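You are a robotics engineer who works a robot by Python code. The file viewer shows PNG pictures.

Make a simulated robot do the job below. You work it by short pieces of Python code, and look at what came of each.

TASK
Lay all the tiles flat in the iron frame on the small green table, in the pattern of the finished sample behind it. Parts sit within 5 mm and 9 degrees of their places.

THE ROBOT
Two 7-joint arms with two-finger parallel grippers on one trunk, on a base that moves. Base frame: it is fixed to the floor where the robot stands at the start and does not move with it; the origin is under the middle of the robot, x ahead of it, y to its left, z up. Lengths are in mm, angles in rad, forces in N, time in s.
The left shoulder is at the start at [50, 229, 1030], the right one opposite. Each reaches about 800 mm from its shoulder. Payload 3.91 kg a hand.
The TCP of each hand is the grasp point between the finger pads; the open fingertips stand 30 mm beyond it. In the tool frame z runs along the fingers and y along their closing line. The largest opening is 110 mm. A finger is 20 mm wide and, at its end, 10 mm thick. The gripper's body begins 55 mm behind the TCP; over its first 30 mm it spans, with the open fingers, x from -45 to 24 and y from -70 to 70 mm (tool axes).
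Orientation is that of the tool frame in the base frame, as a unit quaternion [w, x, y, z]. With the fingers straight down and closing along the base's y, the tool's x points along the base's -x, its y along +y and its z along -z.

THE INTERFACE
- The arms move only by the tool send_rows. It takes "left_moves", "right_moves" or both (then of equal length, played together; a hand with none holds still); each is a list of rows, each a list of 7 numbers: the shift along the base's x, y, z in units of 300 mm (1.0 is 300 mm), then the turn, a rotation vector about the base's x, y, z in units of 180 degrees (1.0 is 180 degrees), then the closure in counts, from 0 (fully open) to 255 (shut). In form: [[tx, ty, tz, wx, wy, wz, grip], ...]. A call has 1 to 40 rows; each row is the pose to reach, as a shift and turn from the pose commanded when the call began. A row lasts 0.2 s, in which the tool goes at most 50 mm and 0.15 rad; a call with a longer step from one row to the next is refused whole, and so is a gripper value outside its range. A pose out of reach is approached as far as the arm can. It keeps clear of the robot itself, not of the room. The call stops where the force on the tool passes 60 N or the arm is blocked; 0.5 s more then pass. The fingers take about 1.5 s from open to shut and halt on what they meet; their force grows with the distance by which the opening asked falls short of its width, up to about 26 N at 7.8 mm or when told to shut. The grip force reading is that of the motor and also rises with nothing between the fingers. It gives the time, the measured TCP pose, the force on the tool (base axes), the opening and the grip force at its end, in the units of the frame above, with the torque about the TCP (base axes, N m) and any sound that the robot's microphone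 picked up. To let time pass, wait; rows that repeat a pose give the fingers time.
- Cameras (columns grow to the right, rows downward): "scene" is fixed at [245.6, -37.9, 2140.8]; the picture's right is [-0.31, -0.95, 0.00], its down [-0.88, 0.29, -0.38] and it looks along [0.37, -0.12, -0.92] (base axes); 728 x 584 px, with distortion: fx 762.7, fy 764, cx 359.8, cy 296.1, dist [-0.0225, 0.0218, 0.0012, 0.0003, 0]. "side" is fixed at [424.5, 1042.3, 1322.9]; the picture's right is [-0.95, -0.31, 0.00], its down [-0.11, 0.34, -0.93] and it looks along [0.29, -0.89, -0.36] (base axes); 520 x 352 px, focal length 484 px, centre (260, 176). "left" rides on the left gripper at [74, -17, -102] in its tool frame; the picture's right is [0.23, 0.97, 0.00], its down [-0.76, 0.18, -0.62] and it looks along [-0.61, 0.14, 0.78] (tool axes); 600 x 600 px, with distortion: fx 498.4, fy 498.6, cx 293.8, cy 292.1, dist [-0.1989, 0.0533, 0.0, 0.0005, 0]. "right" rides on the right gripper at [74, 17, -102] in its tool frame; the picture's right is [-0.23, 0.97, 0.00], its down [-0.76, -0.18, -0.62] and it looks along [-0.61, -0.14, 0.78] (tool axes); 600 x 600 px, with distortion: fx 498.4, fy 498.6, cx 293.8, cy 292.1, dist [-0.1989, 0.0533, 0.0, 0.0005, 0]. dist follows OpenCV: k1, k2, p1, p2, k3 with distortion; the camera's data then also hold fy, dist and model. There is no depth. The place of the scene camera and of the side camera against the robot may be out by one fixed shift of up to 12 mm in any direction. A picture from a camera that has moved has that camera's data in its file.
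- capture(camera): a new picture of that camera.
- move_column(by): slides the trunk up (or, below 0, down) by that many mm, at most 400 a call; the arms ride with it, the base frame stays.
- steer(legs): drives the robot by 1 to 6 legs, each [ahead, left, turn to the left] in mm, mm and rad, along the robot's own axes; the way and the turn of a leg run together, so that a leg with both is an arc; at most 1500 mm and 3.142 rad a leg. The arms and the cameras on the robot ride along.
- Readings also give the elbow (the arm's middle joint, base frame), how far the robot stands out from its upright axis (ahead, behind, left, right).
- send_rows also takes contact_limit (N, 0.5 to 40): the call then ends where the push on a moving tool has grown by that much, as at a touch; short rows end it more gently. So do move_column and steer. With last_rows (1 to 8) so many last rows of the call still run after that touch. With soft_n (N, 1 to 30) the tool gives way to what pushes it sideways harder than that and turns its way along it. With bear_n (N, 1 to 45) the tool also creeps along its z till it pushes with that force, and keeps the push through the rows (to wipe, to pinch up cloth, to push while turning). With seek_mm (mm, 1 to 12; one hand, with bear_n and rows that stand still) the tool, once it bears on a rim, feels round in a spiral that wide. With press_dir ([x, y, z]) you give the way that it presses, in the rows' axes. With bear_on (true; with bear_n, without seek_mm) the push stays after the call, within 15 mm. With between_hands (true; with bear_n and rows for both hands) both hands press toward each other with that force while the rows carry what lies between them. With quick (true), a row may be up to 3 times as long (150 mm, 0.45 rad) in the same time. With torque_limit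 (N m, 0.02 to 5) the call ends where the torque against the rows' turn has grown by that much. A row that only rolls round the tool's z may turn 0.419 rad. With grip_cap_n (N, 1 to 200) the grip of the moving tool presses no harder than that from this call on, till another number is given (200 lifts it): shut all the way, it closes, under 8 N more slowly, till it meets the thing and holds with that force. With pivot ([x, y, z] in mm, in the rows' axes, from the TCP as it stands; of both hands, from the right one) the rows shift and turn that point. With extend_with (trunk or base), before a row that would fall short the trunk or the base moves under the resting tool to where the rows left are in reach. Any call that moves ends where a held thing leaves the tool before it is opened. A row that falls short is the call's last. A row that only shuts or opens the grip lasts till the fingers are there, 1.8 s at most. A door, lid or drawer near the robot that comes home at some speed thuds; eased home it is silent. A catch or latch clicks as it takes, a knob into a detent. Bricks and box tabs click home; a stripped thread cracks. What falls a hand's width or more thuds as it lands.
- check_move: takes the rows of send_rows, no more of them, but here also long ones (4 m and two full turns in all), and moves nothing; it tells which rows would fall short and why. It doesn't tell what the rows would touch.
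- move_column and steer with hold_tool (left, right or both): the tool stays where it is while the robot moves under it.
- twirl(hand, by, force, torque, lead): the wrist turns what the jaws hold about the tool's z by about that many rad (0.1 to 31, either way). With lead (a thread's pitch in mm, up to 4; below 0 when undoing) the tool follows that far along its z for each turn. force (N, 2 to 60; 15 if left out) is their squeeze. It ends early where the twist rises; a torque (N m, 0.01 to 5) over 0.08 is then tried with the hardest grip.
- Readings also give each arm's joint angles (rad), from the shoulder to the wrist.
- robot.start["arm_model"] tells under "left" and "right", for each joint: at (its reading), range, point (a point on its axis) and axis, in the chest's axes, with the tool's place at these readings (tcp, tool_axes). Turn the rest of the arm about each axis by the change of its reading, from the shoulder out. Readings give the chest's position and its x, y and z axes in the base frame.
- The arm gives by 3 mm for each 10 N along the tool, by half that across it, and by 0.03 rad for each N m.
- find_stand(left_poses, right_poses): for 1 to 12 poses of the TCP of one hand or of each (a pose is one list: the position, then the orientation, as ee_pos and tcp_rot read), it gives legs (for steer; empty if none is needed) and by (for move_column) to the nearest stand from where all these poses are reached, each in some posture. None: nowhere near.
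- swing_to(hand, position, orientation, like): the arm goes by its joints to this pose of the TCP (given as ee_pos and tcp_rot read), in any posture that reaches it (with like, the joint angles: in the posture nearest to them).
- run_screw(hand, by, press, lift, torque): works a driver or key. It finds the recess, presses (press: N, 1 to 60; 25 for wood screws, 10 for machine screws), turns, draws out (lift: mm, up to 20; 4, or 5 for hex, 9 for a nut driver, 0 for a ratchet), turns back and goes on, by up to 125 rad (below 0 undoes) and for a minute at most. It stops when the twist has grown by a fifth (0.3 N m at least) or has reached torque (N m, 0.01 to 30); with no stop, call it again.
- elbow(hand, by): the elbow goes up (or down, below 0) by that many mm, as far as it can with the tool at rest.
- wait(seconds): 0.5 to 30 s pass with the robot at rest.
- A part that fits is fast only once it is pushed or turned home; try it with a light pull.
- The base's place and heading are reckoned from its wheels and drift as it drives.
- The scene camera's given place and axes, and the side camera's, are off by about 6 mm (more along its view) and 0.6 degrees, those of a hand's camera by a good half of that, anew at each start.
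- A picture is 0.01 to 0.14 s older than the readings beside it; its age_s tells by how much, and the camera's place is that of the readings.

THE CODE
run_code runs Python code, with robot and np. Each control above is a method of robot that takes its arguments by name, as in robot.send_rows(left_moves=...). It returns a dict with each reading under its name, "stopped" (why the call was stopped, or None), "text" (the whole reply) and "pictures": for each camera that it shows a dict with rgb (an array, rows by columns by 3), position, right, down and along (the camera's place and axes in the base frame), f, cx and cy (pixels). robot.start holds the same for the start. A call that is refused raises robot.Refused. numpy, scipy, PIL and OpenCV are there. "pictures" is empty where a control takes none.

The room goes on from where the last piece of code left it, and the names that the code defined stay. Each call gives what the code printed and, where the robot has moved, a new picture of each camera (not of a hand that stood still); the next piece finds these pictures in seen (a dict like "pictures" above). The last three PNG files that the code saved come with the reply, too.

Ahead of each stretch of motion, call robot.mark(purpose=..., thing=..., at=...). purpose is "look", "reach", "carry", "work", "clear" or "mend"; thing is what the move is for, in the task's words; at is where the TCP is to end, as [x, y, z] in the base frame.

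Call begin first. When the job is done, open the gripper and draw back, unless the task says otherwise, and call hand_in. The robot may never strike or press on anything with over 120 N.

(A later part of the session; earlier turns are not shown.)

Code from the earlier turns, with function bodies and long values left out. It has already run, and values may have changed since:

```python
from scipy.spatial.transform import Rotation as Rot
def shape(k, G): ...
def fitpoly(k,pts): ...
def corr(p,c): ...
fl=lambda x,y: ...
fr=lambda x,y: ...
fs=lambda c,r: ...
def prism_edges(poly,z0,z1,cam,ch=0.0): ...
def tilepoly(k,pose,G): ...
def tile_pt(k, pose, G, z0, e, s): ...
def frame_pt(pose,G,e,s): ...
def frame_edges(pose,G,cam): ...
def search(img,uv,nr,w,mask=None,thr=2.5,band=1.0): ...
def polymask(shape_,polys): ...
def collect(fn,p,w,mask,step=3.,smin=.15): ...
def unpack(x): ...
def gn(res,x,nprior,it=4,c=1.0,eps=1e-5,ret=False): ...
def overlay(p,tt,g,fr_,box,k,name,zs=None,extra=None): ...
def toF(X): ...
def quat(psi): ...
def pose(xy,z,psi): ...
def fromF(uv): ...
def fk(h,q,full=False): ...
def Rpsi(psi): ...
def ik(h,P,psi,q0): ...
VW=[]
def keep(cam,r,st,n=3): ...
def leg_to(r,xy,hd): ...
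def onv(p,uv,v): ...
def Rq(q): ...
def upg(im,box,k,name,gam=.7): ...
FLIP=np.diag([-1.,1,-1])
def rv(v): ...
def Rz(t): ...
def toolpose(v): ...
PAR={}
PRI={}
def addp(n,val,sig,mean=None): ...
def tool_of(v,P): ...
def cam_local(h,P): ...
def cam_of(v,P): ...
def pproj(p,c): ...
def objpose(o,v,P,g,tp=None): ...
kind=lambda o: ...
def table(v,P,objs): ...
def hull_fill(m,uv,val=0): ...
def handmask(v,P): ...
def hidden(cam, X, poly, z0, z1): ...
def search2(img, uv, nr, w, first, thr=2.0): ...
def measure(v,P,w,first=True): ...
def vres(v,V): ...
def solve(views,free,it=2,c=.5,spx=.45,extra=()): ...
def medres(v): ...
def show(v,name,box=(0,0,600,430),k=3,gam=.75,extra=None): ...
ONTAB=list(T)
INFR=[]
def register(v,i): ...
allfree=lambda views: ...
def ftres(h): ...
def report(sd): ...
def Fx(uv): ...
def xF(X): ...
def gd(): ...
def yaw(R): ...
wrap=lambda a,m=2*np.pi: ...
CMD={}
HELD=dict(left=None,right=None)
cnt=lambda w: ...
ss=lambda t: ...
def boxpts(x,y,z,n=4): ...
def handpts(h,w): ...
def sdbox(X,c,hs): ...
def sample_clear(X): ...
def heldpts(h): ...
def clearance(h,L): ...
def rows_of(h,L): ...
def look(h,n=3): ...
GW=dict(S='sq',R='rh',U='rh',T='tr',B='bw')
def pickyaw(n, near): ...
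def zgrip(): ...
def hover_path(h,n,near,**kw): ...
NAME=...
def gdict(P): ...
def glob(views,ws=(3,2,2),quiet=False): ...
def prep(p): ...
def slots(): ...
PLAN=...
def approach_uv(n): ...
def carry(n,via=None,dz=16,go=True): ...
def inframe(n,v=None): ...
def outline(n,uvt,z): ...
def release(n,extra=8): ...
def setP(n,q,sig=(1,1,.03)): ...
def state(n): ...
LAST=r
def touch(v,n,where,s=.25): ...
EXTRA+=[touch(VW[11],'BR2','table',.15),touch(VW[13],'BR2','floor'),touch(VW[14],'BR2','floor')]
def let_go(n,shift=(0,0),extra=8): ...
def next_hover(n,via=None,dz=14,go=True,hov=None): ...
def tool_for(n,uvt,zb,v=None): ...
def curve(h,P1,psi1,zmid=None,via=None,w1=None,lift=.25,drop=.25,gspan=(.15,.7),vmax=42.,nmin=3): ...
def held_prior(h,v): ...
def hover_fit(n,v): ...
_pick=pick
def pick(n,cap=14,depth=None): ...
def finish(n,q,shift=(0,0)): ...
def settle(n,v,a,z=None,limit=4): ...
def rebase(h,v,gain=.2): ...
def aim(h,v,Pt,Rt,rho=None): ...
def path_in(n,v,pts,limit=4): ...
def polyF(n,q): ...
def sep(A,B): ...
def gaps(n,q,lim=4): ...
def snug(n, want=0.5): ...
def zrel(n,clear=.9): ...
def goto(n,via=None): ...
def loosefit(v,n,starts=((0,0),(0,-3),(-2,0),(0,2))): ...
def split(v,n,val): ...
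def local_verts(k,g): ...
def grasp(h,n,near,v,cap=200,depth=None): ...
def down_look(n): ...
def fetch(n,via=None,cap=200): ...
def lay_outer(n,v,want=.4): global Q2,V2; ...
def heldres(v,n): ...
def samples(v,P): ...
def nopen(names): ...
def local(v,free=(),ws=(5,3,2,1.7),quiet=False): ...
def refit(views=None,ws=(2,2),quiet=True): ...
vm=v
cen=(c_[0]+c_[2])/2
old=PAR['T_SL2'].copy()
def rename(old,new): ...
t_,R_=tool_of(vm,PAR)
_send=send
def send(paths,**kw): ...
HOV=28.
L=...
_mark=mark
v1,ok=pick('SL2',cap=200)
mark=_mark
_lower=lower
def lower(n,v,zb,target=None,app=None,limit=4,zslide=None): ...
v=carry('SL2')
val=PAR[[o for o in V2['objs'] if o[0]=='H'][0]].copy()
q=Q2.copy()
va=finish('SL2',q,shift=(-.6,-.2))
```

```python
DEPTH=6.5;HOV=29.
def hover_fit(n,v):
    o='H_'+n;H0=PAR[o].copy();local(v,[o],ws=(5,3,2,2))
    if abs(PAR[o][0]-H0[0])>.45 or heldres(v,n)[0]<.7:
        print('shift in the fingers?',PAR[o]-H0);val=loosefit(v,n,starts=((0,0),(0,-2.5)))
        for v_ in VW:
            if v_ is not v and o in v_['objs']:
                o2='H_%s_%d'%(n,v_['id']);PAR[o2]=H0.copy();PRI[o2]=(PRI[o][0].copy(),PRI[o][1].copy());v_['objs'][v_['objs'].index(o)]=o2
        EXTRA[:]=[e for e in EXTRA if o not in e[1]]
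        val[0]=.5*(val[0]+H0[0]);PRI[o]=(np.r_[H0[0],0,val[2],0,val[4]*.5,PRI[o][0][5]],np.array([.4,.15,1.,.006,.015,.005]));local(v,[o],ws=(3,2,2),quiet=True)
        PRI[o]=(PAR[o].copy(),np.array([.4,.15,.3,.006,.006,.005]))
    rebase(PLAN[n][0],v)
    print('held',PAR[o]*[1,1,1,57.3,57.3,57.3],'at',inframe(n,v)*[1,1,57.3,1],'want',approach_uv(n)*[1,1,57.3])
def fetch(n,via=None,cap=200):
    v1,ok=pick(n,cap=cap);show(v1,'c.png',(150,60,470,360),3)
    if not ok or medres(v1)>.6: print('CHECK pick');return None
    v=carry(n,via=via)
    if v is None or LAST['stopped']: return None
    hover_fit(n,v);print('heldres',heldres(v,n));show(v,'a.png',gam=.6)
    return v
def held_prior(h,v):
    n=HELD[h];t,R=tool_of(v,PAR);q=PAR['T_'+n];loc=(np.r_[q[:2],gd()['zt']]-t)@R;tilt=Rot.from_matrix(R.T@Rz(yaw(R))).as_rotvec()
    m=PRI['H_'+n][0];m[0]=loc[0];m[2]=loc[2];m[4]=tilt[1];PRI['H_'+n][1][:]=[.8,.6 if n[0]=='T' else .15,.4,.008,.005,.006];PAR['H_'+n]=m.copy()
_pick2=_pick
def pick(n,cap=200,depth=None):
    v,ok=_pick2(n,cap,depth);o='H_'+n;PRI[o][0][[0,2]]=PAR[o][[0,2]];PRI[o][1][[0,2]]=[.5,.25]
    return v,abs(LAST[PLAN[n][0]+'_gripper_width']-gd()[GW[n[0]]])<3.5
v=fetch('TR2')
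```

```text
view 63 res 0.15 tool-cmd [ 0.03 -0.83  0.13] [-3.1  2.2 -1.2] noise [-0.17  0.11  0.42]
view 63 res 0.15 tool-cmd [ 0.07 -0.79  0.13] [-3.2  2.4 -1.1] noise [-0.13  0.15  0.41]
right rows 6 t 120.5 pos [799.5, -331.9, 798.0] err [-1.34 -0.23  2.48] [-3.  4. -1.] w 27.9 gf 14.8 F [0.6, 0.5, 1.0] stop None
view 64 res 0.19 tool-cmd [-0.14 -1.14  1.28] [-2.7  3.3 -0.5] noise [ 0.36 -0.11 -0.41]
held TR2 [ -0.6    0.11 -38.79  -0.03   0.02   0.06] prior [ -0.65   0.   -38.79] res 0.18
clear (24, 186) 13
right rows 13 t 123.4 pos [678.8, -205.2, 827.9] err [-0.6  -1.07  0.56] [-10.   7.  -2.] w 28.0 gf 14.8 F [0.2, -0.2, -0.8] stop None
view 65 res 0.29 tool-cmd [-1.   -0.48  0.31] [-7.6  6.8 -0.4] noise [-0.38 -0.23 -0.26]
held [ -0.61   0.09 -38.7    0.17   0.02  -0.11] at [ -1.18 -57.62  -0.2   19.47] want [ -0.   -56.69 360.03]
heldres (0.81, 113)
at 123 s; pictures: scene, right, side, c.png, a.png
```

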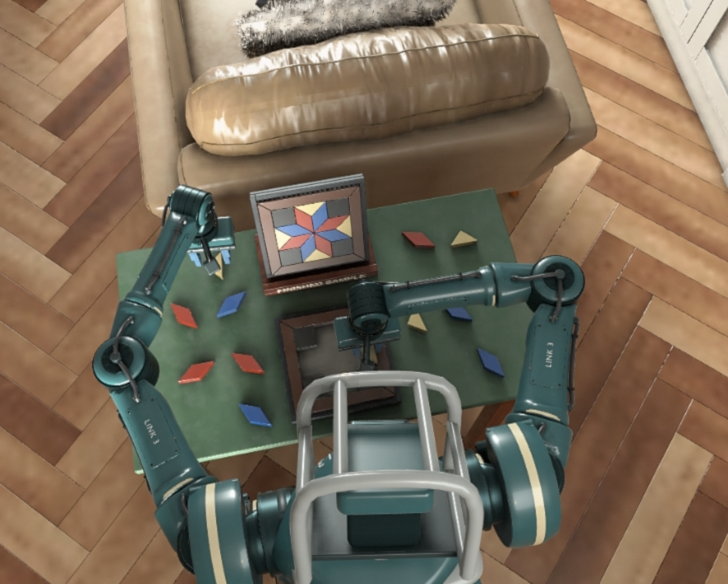

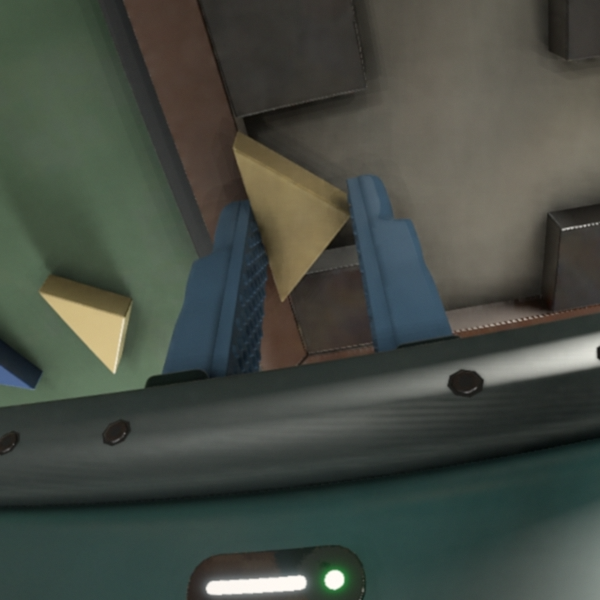

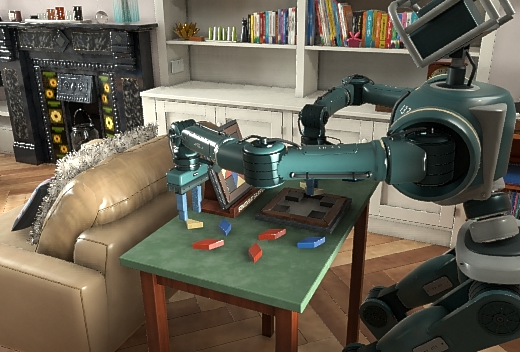

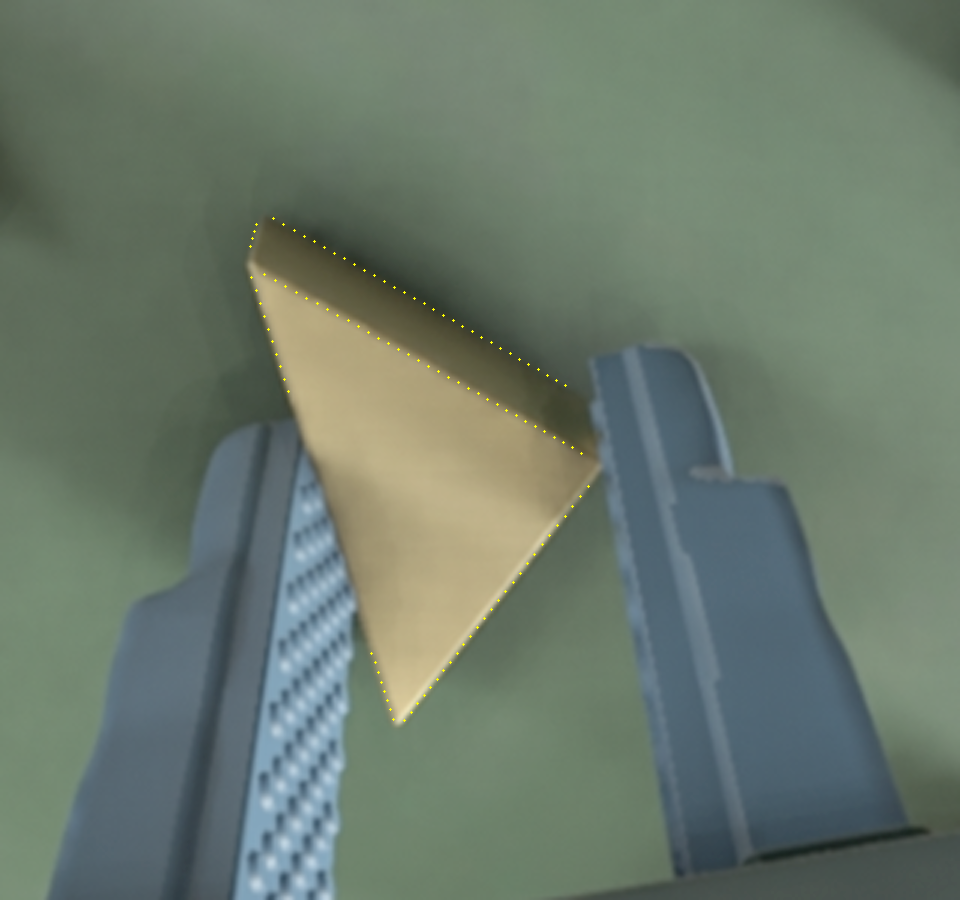

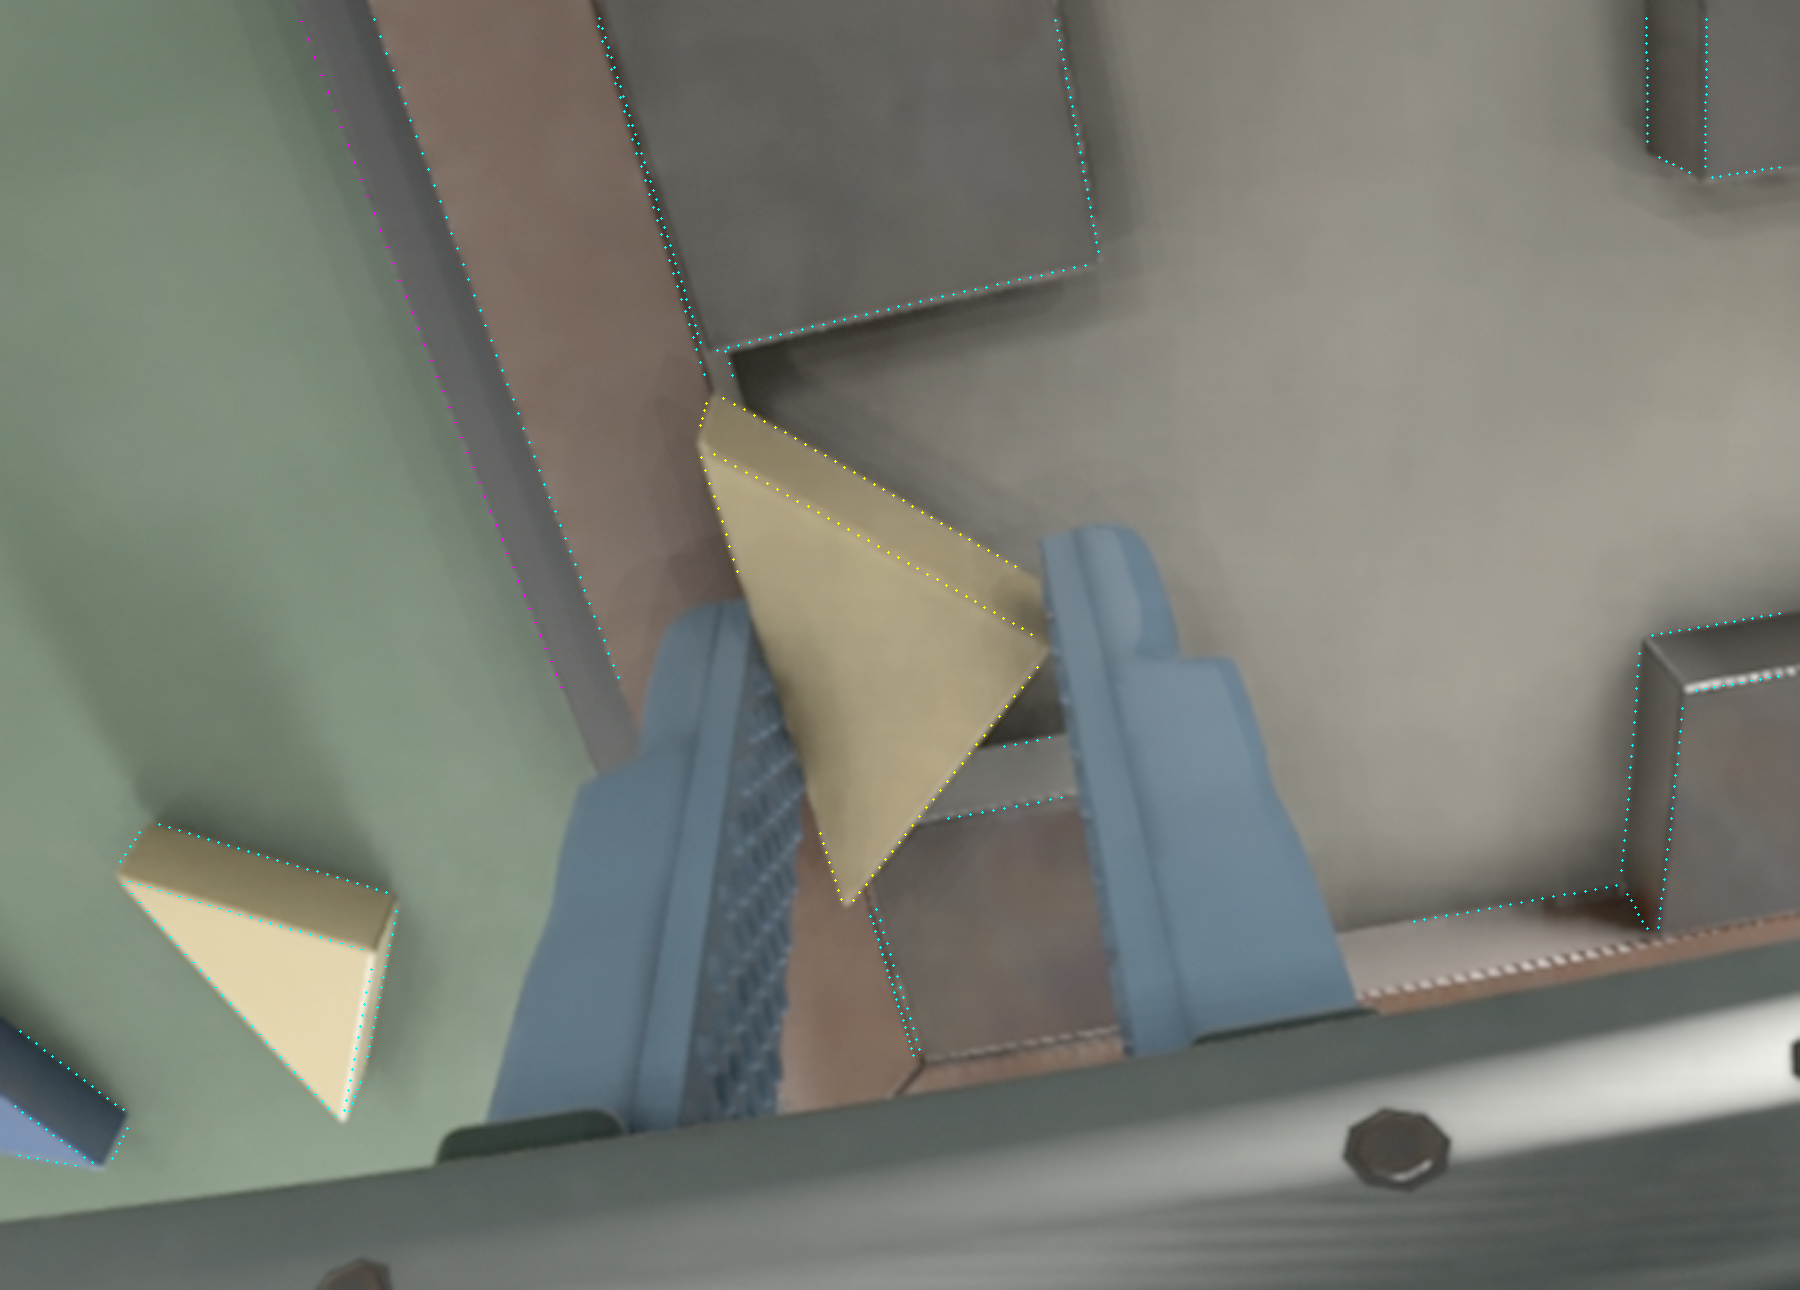

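```python
from scipy.optimize import minimize
def nominal(n):
    s=slots()[PLAN[n][1]].copy();e=s[:2]/np.linalg.norm(s[:2]);A=42.;hi=A*(1+.5**.5)
    s[:2]=e*dict(B=hi+10.8,S=(hi-A/2)*2**.5,T=hi-.4-gd()['tr']/2,R=A*np.cos(np.pi/8),U=A*np.cos(np.pi/8))[n[0]];return s
def layout(closed,verbose=True,maxdev=2.6):
    todo=[n for n in PLAN if n not in INFR];nom={n:nominal(n) for n in PLAN};fix={m:polyF(m,inframe(m)) for m in INFR}
    base={n:polyF(n,nom[n]) for n in PLAN};pairs=[]
    for i,a in enumerate(todo):
        for b in todo[i+1:]+INFR:
            A_,B_=base[a],base[b]
            if abs(sep(A_,B_)-.8)>.25: continue
            e=np.roll(A_,-1,0)-A_;N=np.c_[e[:,1],-e[:,0]]/np.linalg.norm(e,axis=1)[:,None]
            for k in range(len(A_)):
                d=B_@N[k]-A_[k]@N[k];t=e[k]/np.linalg.norm(e[k]);on=np.abs(d-.8)<.25
                if on.sum()==2 and d.min()>0:
                    sA=sorted([A_[k]@t,A_[(k+1)%len(A_)]@t]);sB=sorted(B_[on]@t)
                    if min(sA[1],sB[1])-max(sA[0],sB[0])>10:
                        if b in fix:
                            Bp=fix[b];dd=Bp@N[k]-A_[k]@N[k];o=np.argsort(dd)[:2];ts=Bp[o]@t;o=o[np.argsort(ts)];g0=np.interp(sA,np.sort(ts),dd[o]).min()
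                        else: g0=d.min()
                        pairs.append((a,b,N[k],g0))
    ix={n:i for i,n in enumerate(todo)}
    def gp(x):
        X=x.reshape(-1,2);return np.array([g0-X[ix[a]]@N+(X[ix[b]]@N if b in ix else 0) for a,b,N,g0 in pairs])
    tight=np.array([a in closed or b in closed for a,b,_,_ in pairs])
    def f(x):
        g=gp(x);return np.sum(np.exp(-g[tight]/.35))*30+np.sum(np.maximum(0,.45-g[~tight])**2)*200+np.sum(np.maximum(0,np.linalg.norm(x.reshape(-1,2),axis=1)-maxdev)**2)*100+.01*x@x
    x=minimize(f,np.zeros(2*len(todo)),method='BFGS').x;g=gp(x);TG={n:nom[n]+np.r_[x.reshape(-1,2)[ix[n]],0] for n in todo}
    if verbose:
        for n in todo: print(' ',n,PLAN[n][1],TG[n][:2],'dev',round(np.linalg.norm(TG[n][:2]-nom[n][:2]),1),{(b if a==n else a):round(float(gg),2) for (a,b,_,_),gg in zip(pairs,g) if n in(a,b)})
    return TG
REDS=['RL1','RL2','RL3','RR1'];BLUES=['UL1','UL2','UR1','UR2']
TG=layout(REDS);print();layout(BLUES)
```

```text
TR2 Tright [ -1.67 -58.22] dev 2.1 {'RR1': 1.9, 'UR1': 0.45, 'BR2': 0.45}
  TL1 Tnear [-58.12   1.54] dev 1.9 {'UL1': 0.45, 'RL3': 1.81, 'BL2': 0.45}
  TR3 Tfar [58.26 -1.67] dev 2.1 {'RL1': 1.87, 'UR2': 0.45, 'BR1': 0.45}
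  TR1 Tleft [ 1.66 58.13] dev 2.0 {'UL2': 0.45, 'RL2': 1.85, 'BL1': 0.45}
  RL1 D0 [37.1  14.63] dev 1.3 {'TR3': 1.87, 'UL2': 1.85, 'UR2': 2.09, 'SL1': 2.12}
  RR1 D6 [ 14.29 -36.69] dev 1.0 {'TR2': 1.9, 'UR1': 2.0, 'UR2': 1.87, 'SR1': 2.01}
  UL2 D1 [16.67 37.7 ] dev 2.6 {'TR1': 0.45, 'RL1': 1.85, 'RL2': 1.74, 'SL1': 0.45}
  UR1 D5 [-16.63 -37.74] dev 2.6 {'TR2': 0.45, 'RR1': 2.0, 'RL3': 1.77, 'SR2': 0.73}
  RL2 D2 [-13.99  36.35] dev 1.0 {'TR1': 1.85, 'UL2': 1.74, 'UL1': 1.84, 'SL2': 1.74}
  UR2 D7 [ 37.52 -16.37] dev 2.3 {'TR3': 0.45, 'RL1': 2.09, 'RR1': 1.87, 'SR1': 0.45}
  UL1 D3 [-36.12  14.99] dev 0.3 {'TL1': 0.45, 'RL2': 1.84, 'RL3': 1.64, 'SL2': 0.45}
  RL3 D4 [-37.86 -15.57] dev 2.1 {'TL1': 1.81, 'UR1': 1.77, 'UL1': 1.64, 'SR2': 1.67}

  TR2 Tright [  1.72 -58.22] dev 2.1 {'RR1': 0.45, 'UR1': 1.8, 'BR2': 0.45}
  TL1 Tnear [-58.12  -1.87] dev 2.2 {'UL1': 1.92, 'RL3': 0.45, 'BL2': 0.45}
  TR3 Tfar [58.26  1.56] dev 2.0 {'RL1': 0.45, 'UR2': 1.84, 'BR1': 0.45}
  TR1 Tleft [-1.57 58.13] dev 2.0 {'UL2': 1.88, 'RL2': 0.45, 'BL1': 0.45}
  RL1 D0 [37.57 16.31] dev 2.3 {'TR3': 0.45, 'UL2': 1.84, 'UR2': 2.09, 'SL1': 0.45}
  RR1 D6 [ 15.85 -36.91] dev 1.5 {'TR2': 0.45, 'UR1': 2.11, 'UR2': 1.82, 'SR1': 0.45}
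  UL2 D1 [15.36 37.6 ] dev 1.8 {'TR1': 1.88, 'RL1': 1.84, 'RL2': 1.73, 'SL1': 1.76}
  UR1 D5 [-15.17 -37.76] dev 1.9 {'TR2': 1.8, 'RR1': 2.11, 'RL3': 1.77, 'SR2': 2.19}
  RL2 D2 [-15.28  36.4 ] dev 0.7 {'TR1': 0.45, 'UL2': 1.73, 'UL1': 1.91, 'SL2': 0.45}
  UR2 D7 [ 37.1 -14.7] dev 1.3 {'TR3': 1.84, 'RL1': 2.09, 'RR1': 1.82, 'SR1': 2.13}
  UL1 D3 [-36.26  13.79] dev 1.1 {'TL1': 1.92, 'RL2': 1.91, 'RL3': 1.66, 'SL2': 1.65}
  RL3 D4 [-37.59 -16.78] dev 2.6 {'TL1': 0.45, 'UR1': 1.77, 'UL1': 1.66, 'SR2': 0.45}
at 123 s; pictures: none, as the robot has not moved
```

```python
def lay(n,v,s,a,clear=.8,tol=2.3,thr=.75,limit=4):
    global V2,Q2
    h=PLAN[n][0];q=inframe(n,v);print('target',s[:2],gaps(n,s),'approach',a[:2],gaps(n,a))
    if medres(v)>.55 or np.abs(q[:2]-a[:2]).max()>tol or heldres(v,n)[0]<.6: print('CHECK',q,a);return None
    zb=zrel(n,clear);r=lower(n,v,zb,target=s,app=a,limit=limit);v2,q=down_look(n);print('gaps',gaps(n,q),'zb',round(zb,1));V2,Q2=v2,q
    if r['stopped'] or q[3]-zb>1.7 or medres(v2)>.55 or 'slip' in v2: print('CHECK');show(v2,'c.png',gam=.6);return None
    rebase(h,v2);d=s[:2]-q[:2];d=d if np.linalg.norm(d)>thr else d*0;q[:2]+=d*.7
    va=finish(n,q,shift=d);print('gaps',gaps(n,inframe(n)));show(va,'b.png',gam=.6);return va
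def tri_targets(n):
    s=layout(REDS,verbose=False)[n];ax=int(abs(s[1])>abs(s[0]));s[1-ax]*=.8;a=s.copy();a[ax]-=np.sign(s[ax])*1.3;a[1-ax]*=.4;return s,a
CMD['right'][1]=rv([-.003,.003,0])@CMD['right'][1]
s,a=tri_targets('TR2');va=lay('TR2',v,s,a)
```

```text
target [ -1.33 -58.22] {'BR2': 0.45, 'SR1': 3.39, 'SR2': 1.76} approach [ -0.53 -56.92] {'BR2': 1.75, 'SR1': 2.59, 'SR2': 2.57}
right rows 8 t 125.2 pos [679.9, -204.7, 815.5] err [1.39 0.34 1.25] [-9.  4. -5.] w 28.0 gf 14.9 F [-0.2, 1.0, 2.3] stop None
view 66 res 0.28 tool-cmd [-0.21 -0.51  0.61] [-5.8  3.1 -4.4] noise [-0.39 -0.41 -0.72]
down [ -1.16 -58.6   -0.23   6.67] (0.83, 112) torque [-0.02, -0.01, -0.03]
gaps {'BR2': -0.03, 'SR1': 3.28, 'SR2': 1.88} zb 6.2
right rows 1 t 125.8 pos [678.5, -204.6, 814.7] err [0.04 0.54 0.33] [-9.  2. -4.] w 36.5 gf 0.0 F [0.5, 1.0, 3.4] stop None
view 67 res 0.28 tool-cmd [-0.12  0.24  0.42] [-6.4  1.6 -2.6] noise [-0.31  0.05  0.06]
TR2 [ -1.3 -57.7] off [-1.3  0.2] -0.2 deg
gaps {'BR2': 0.88, 'SR1': 3.44, 'SR2': 1.72}
at 126 s; pictures: scene, right, side, b.png
```

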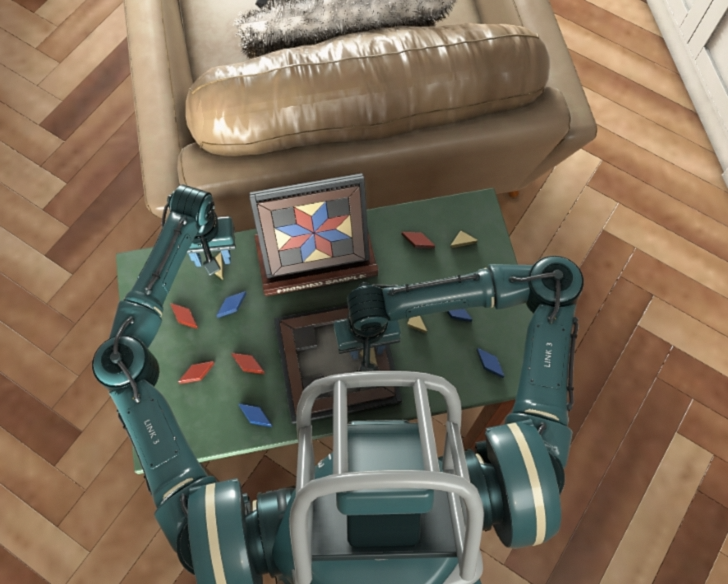

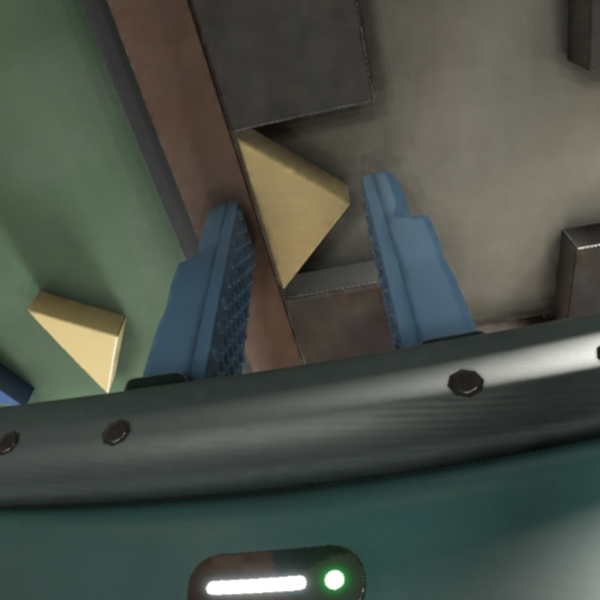

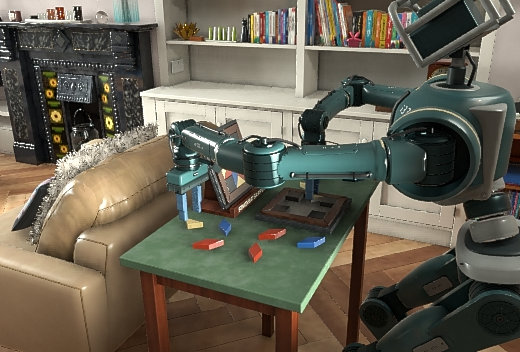

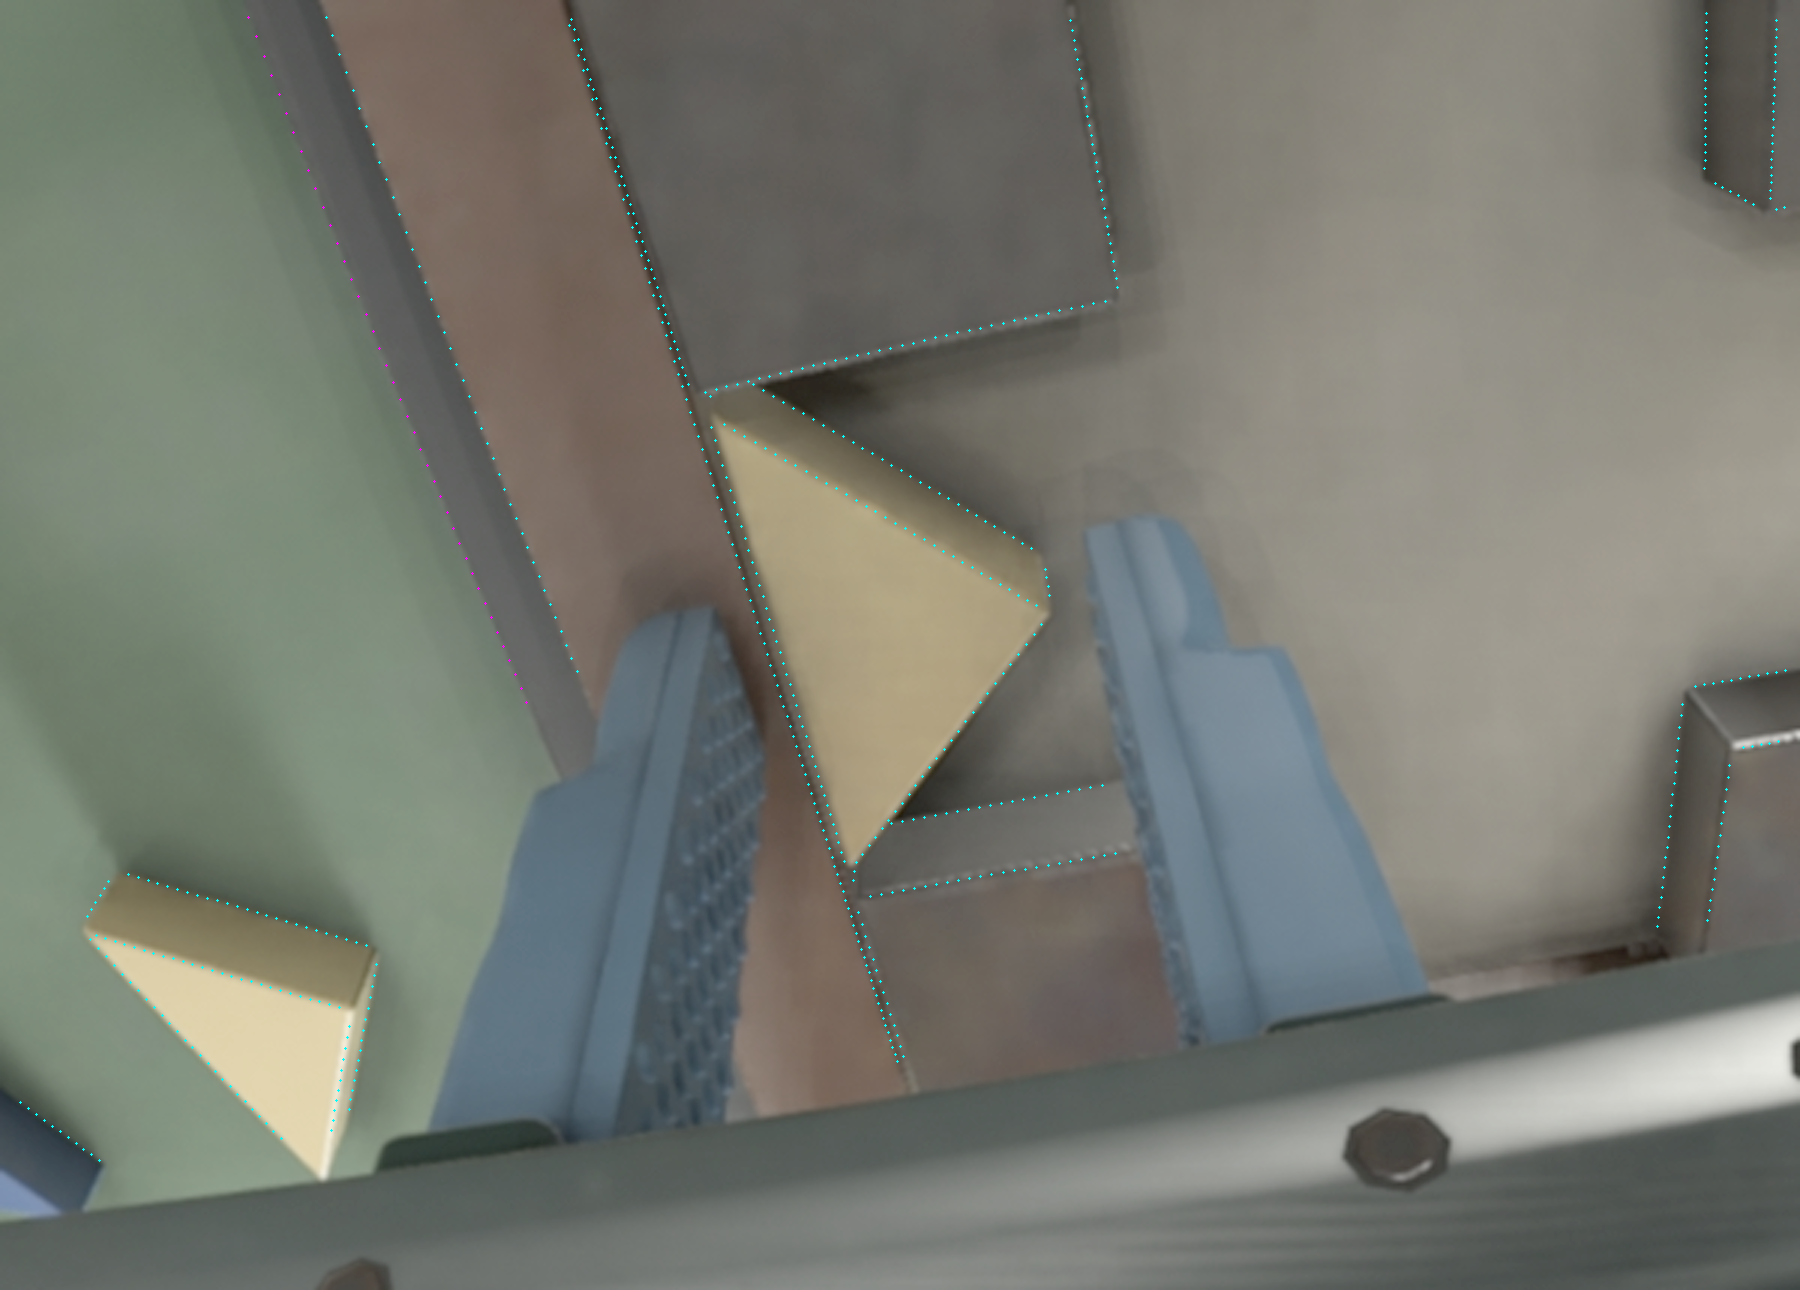

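```python
CLEAR=1.6
def zrel(n,clear=None): return gd()['t']+PAR['H_'+n][2]+30+CLEAR
_rebase=rebase
def rebase(h,v,gain=.22):
    if not v.get('used'):
        t,R=tool_of(v,PAR);e=Rot.from_matrix(R@CMD[h][1].T).as_rotvec();CMD[h][1]=rv([.25*e[0],.25*e[1],0])@CMD[h][1]
    _rebase(h,v,gain)
DEPTH=6.
goto('TR3')
v=fetch('TL1',via=(40,230))
if v:
    s,a=tri_targets('TL1');va=lay('TL1',v,s,a)
```

```text
clear (111, 187) 8
right rows 8 t 127.9 pos [712.7, -314.9, 824.2] err [-1.16 -0.58 -0.86] [ 0. -4.  3.] w 44.6 gf 0.0 F [0.0, 0.5, 0.4] stop None
view 68 res 0.3 tool-cmd [-1.36 -0.72 -0.3 ] [-0.8 -2.5  4.7] noise [-0.26 -0.1  -0.06]
view 69 res 1.07 tool-cmd [-0.07 -0.73  0.58] [-1.9 -1.7 -2.3] noise [0.38 0.49 0.68]
view 69 res 0.18 tool-cmd [-0.32 -0.92  0.26] [-1.9 -1.6 -2.3] noise [0.12 0.29 0.36]
left rows 6 t 129.5 pos [946.6, 27.4, 796.1] err [-1.12  0.14  0.09] [-2. -1. -1.] w 27.7 gf 15.1 F [0.2, -0.2, 0.3] stop None
view 70 res nan tool-cmd [-0.59  0.03  0.36] [-1.6 -1.4 -2.5] noise [0. 0. 0.]
held TL1 [  0.85   0.21 -38.25  -0.03   0.14   0.13] prior [  0.44   0.   -38.36] res 0.15
clear (18, 51) 23
left rows 23 t 134.3 pos [629.4, -140.0, 827.5] err [0.74 0.46 0.69] [3. 3. 0.] w 27.7 gf 15.3 F [0.9, -0.5, 0.5] stop None
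view 71 res 0.35 tool-cmd [ 0.58  0.55 -0.28] [ 2.3  1.  -0.2] noise [ 0.31  0.24 -0.5 ]
held [  0.9    0.24 -38.17  -0.13   0.09   0.14] at [-56.19   0.64 -90.01  18.86] want [-56.69   0.   270.02]
heldres (0.82, 99)
target [-58.12   1.38] {'BL2': 0.45, 'SL2': 0.68} approach [-56.82   0.55] {'BL2': 1.75, 'SR2': 3.8, 'SL2': 0.63}
left rows 8 t 136.1 pos [627.1, -138.3, 814.6] err [-0.13  0.83 -0.64] [ 2. -0.  0.] w 27.7 gf 14.9 F [-0.1, 0.1, -0.4] stop None
view 72 res 0.46 tool-cmd [ 0.4  0.1 -0.6] [2.2 0.  0.5] noise [ 1.15 -0.96  0.18]
down [-57.78   1.24 -90.12   6.88] (0.78, 96) torque [-0.01, -0.02, -0.02]
gaps {'BL2': 0.73, 'SL2': 0.48} zb 7.5
left rows 1 t 136.9 pos [627.0, -138.4, 814.6] err [-0.32  0.71 -0.51] [2. 2. 0.] w 36.4 gf 0.2 F [0.2, 0.6, 0.7] stop None
view 73 res 0.42 tool-cmd [ 0.21  0.04 -0.39] [1.7 1.3 0.1] noise [ 1.22 -0.89  0.26]
TL1 [-57.2   0.9] off [0.7 0.9] -0.4 deg
gaps {'BL2': 1.17, 'SL2': 0.21}
at 137 s; pictures: scene, right, left, side, c.png, a.png, b.png
```

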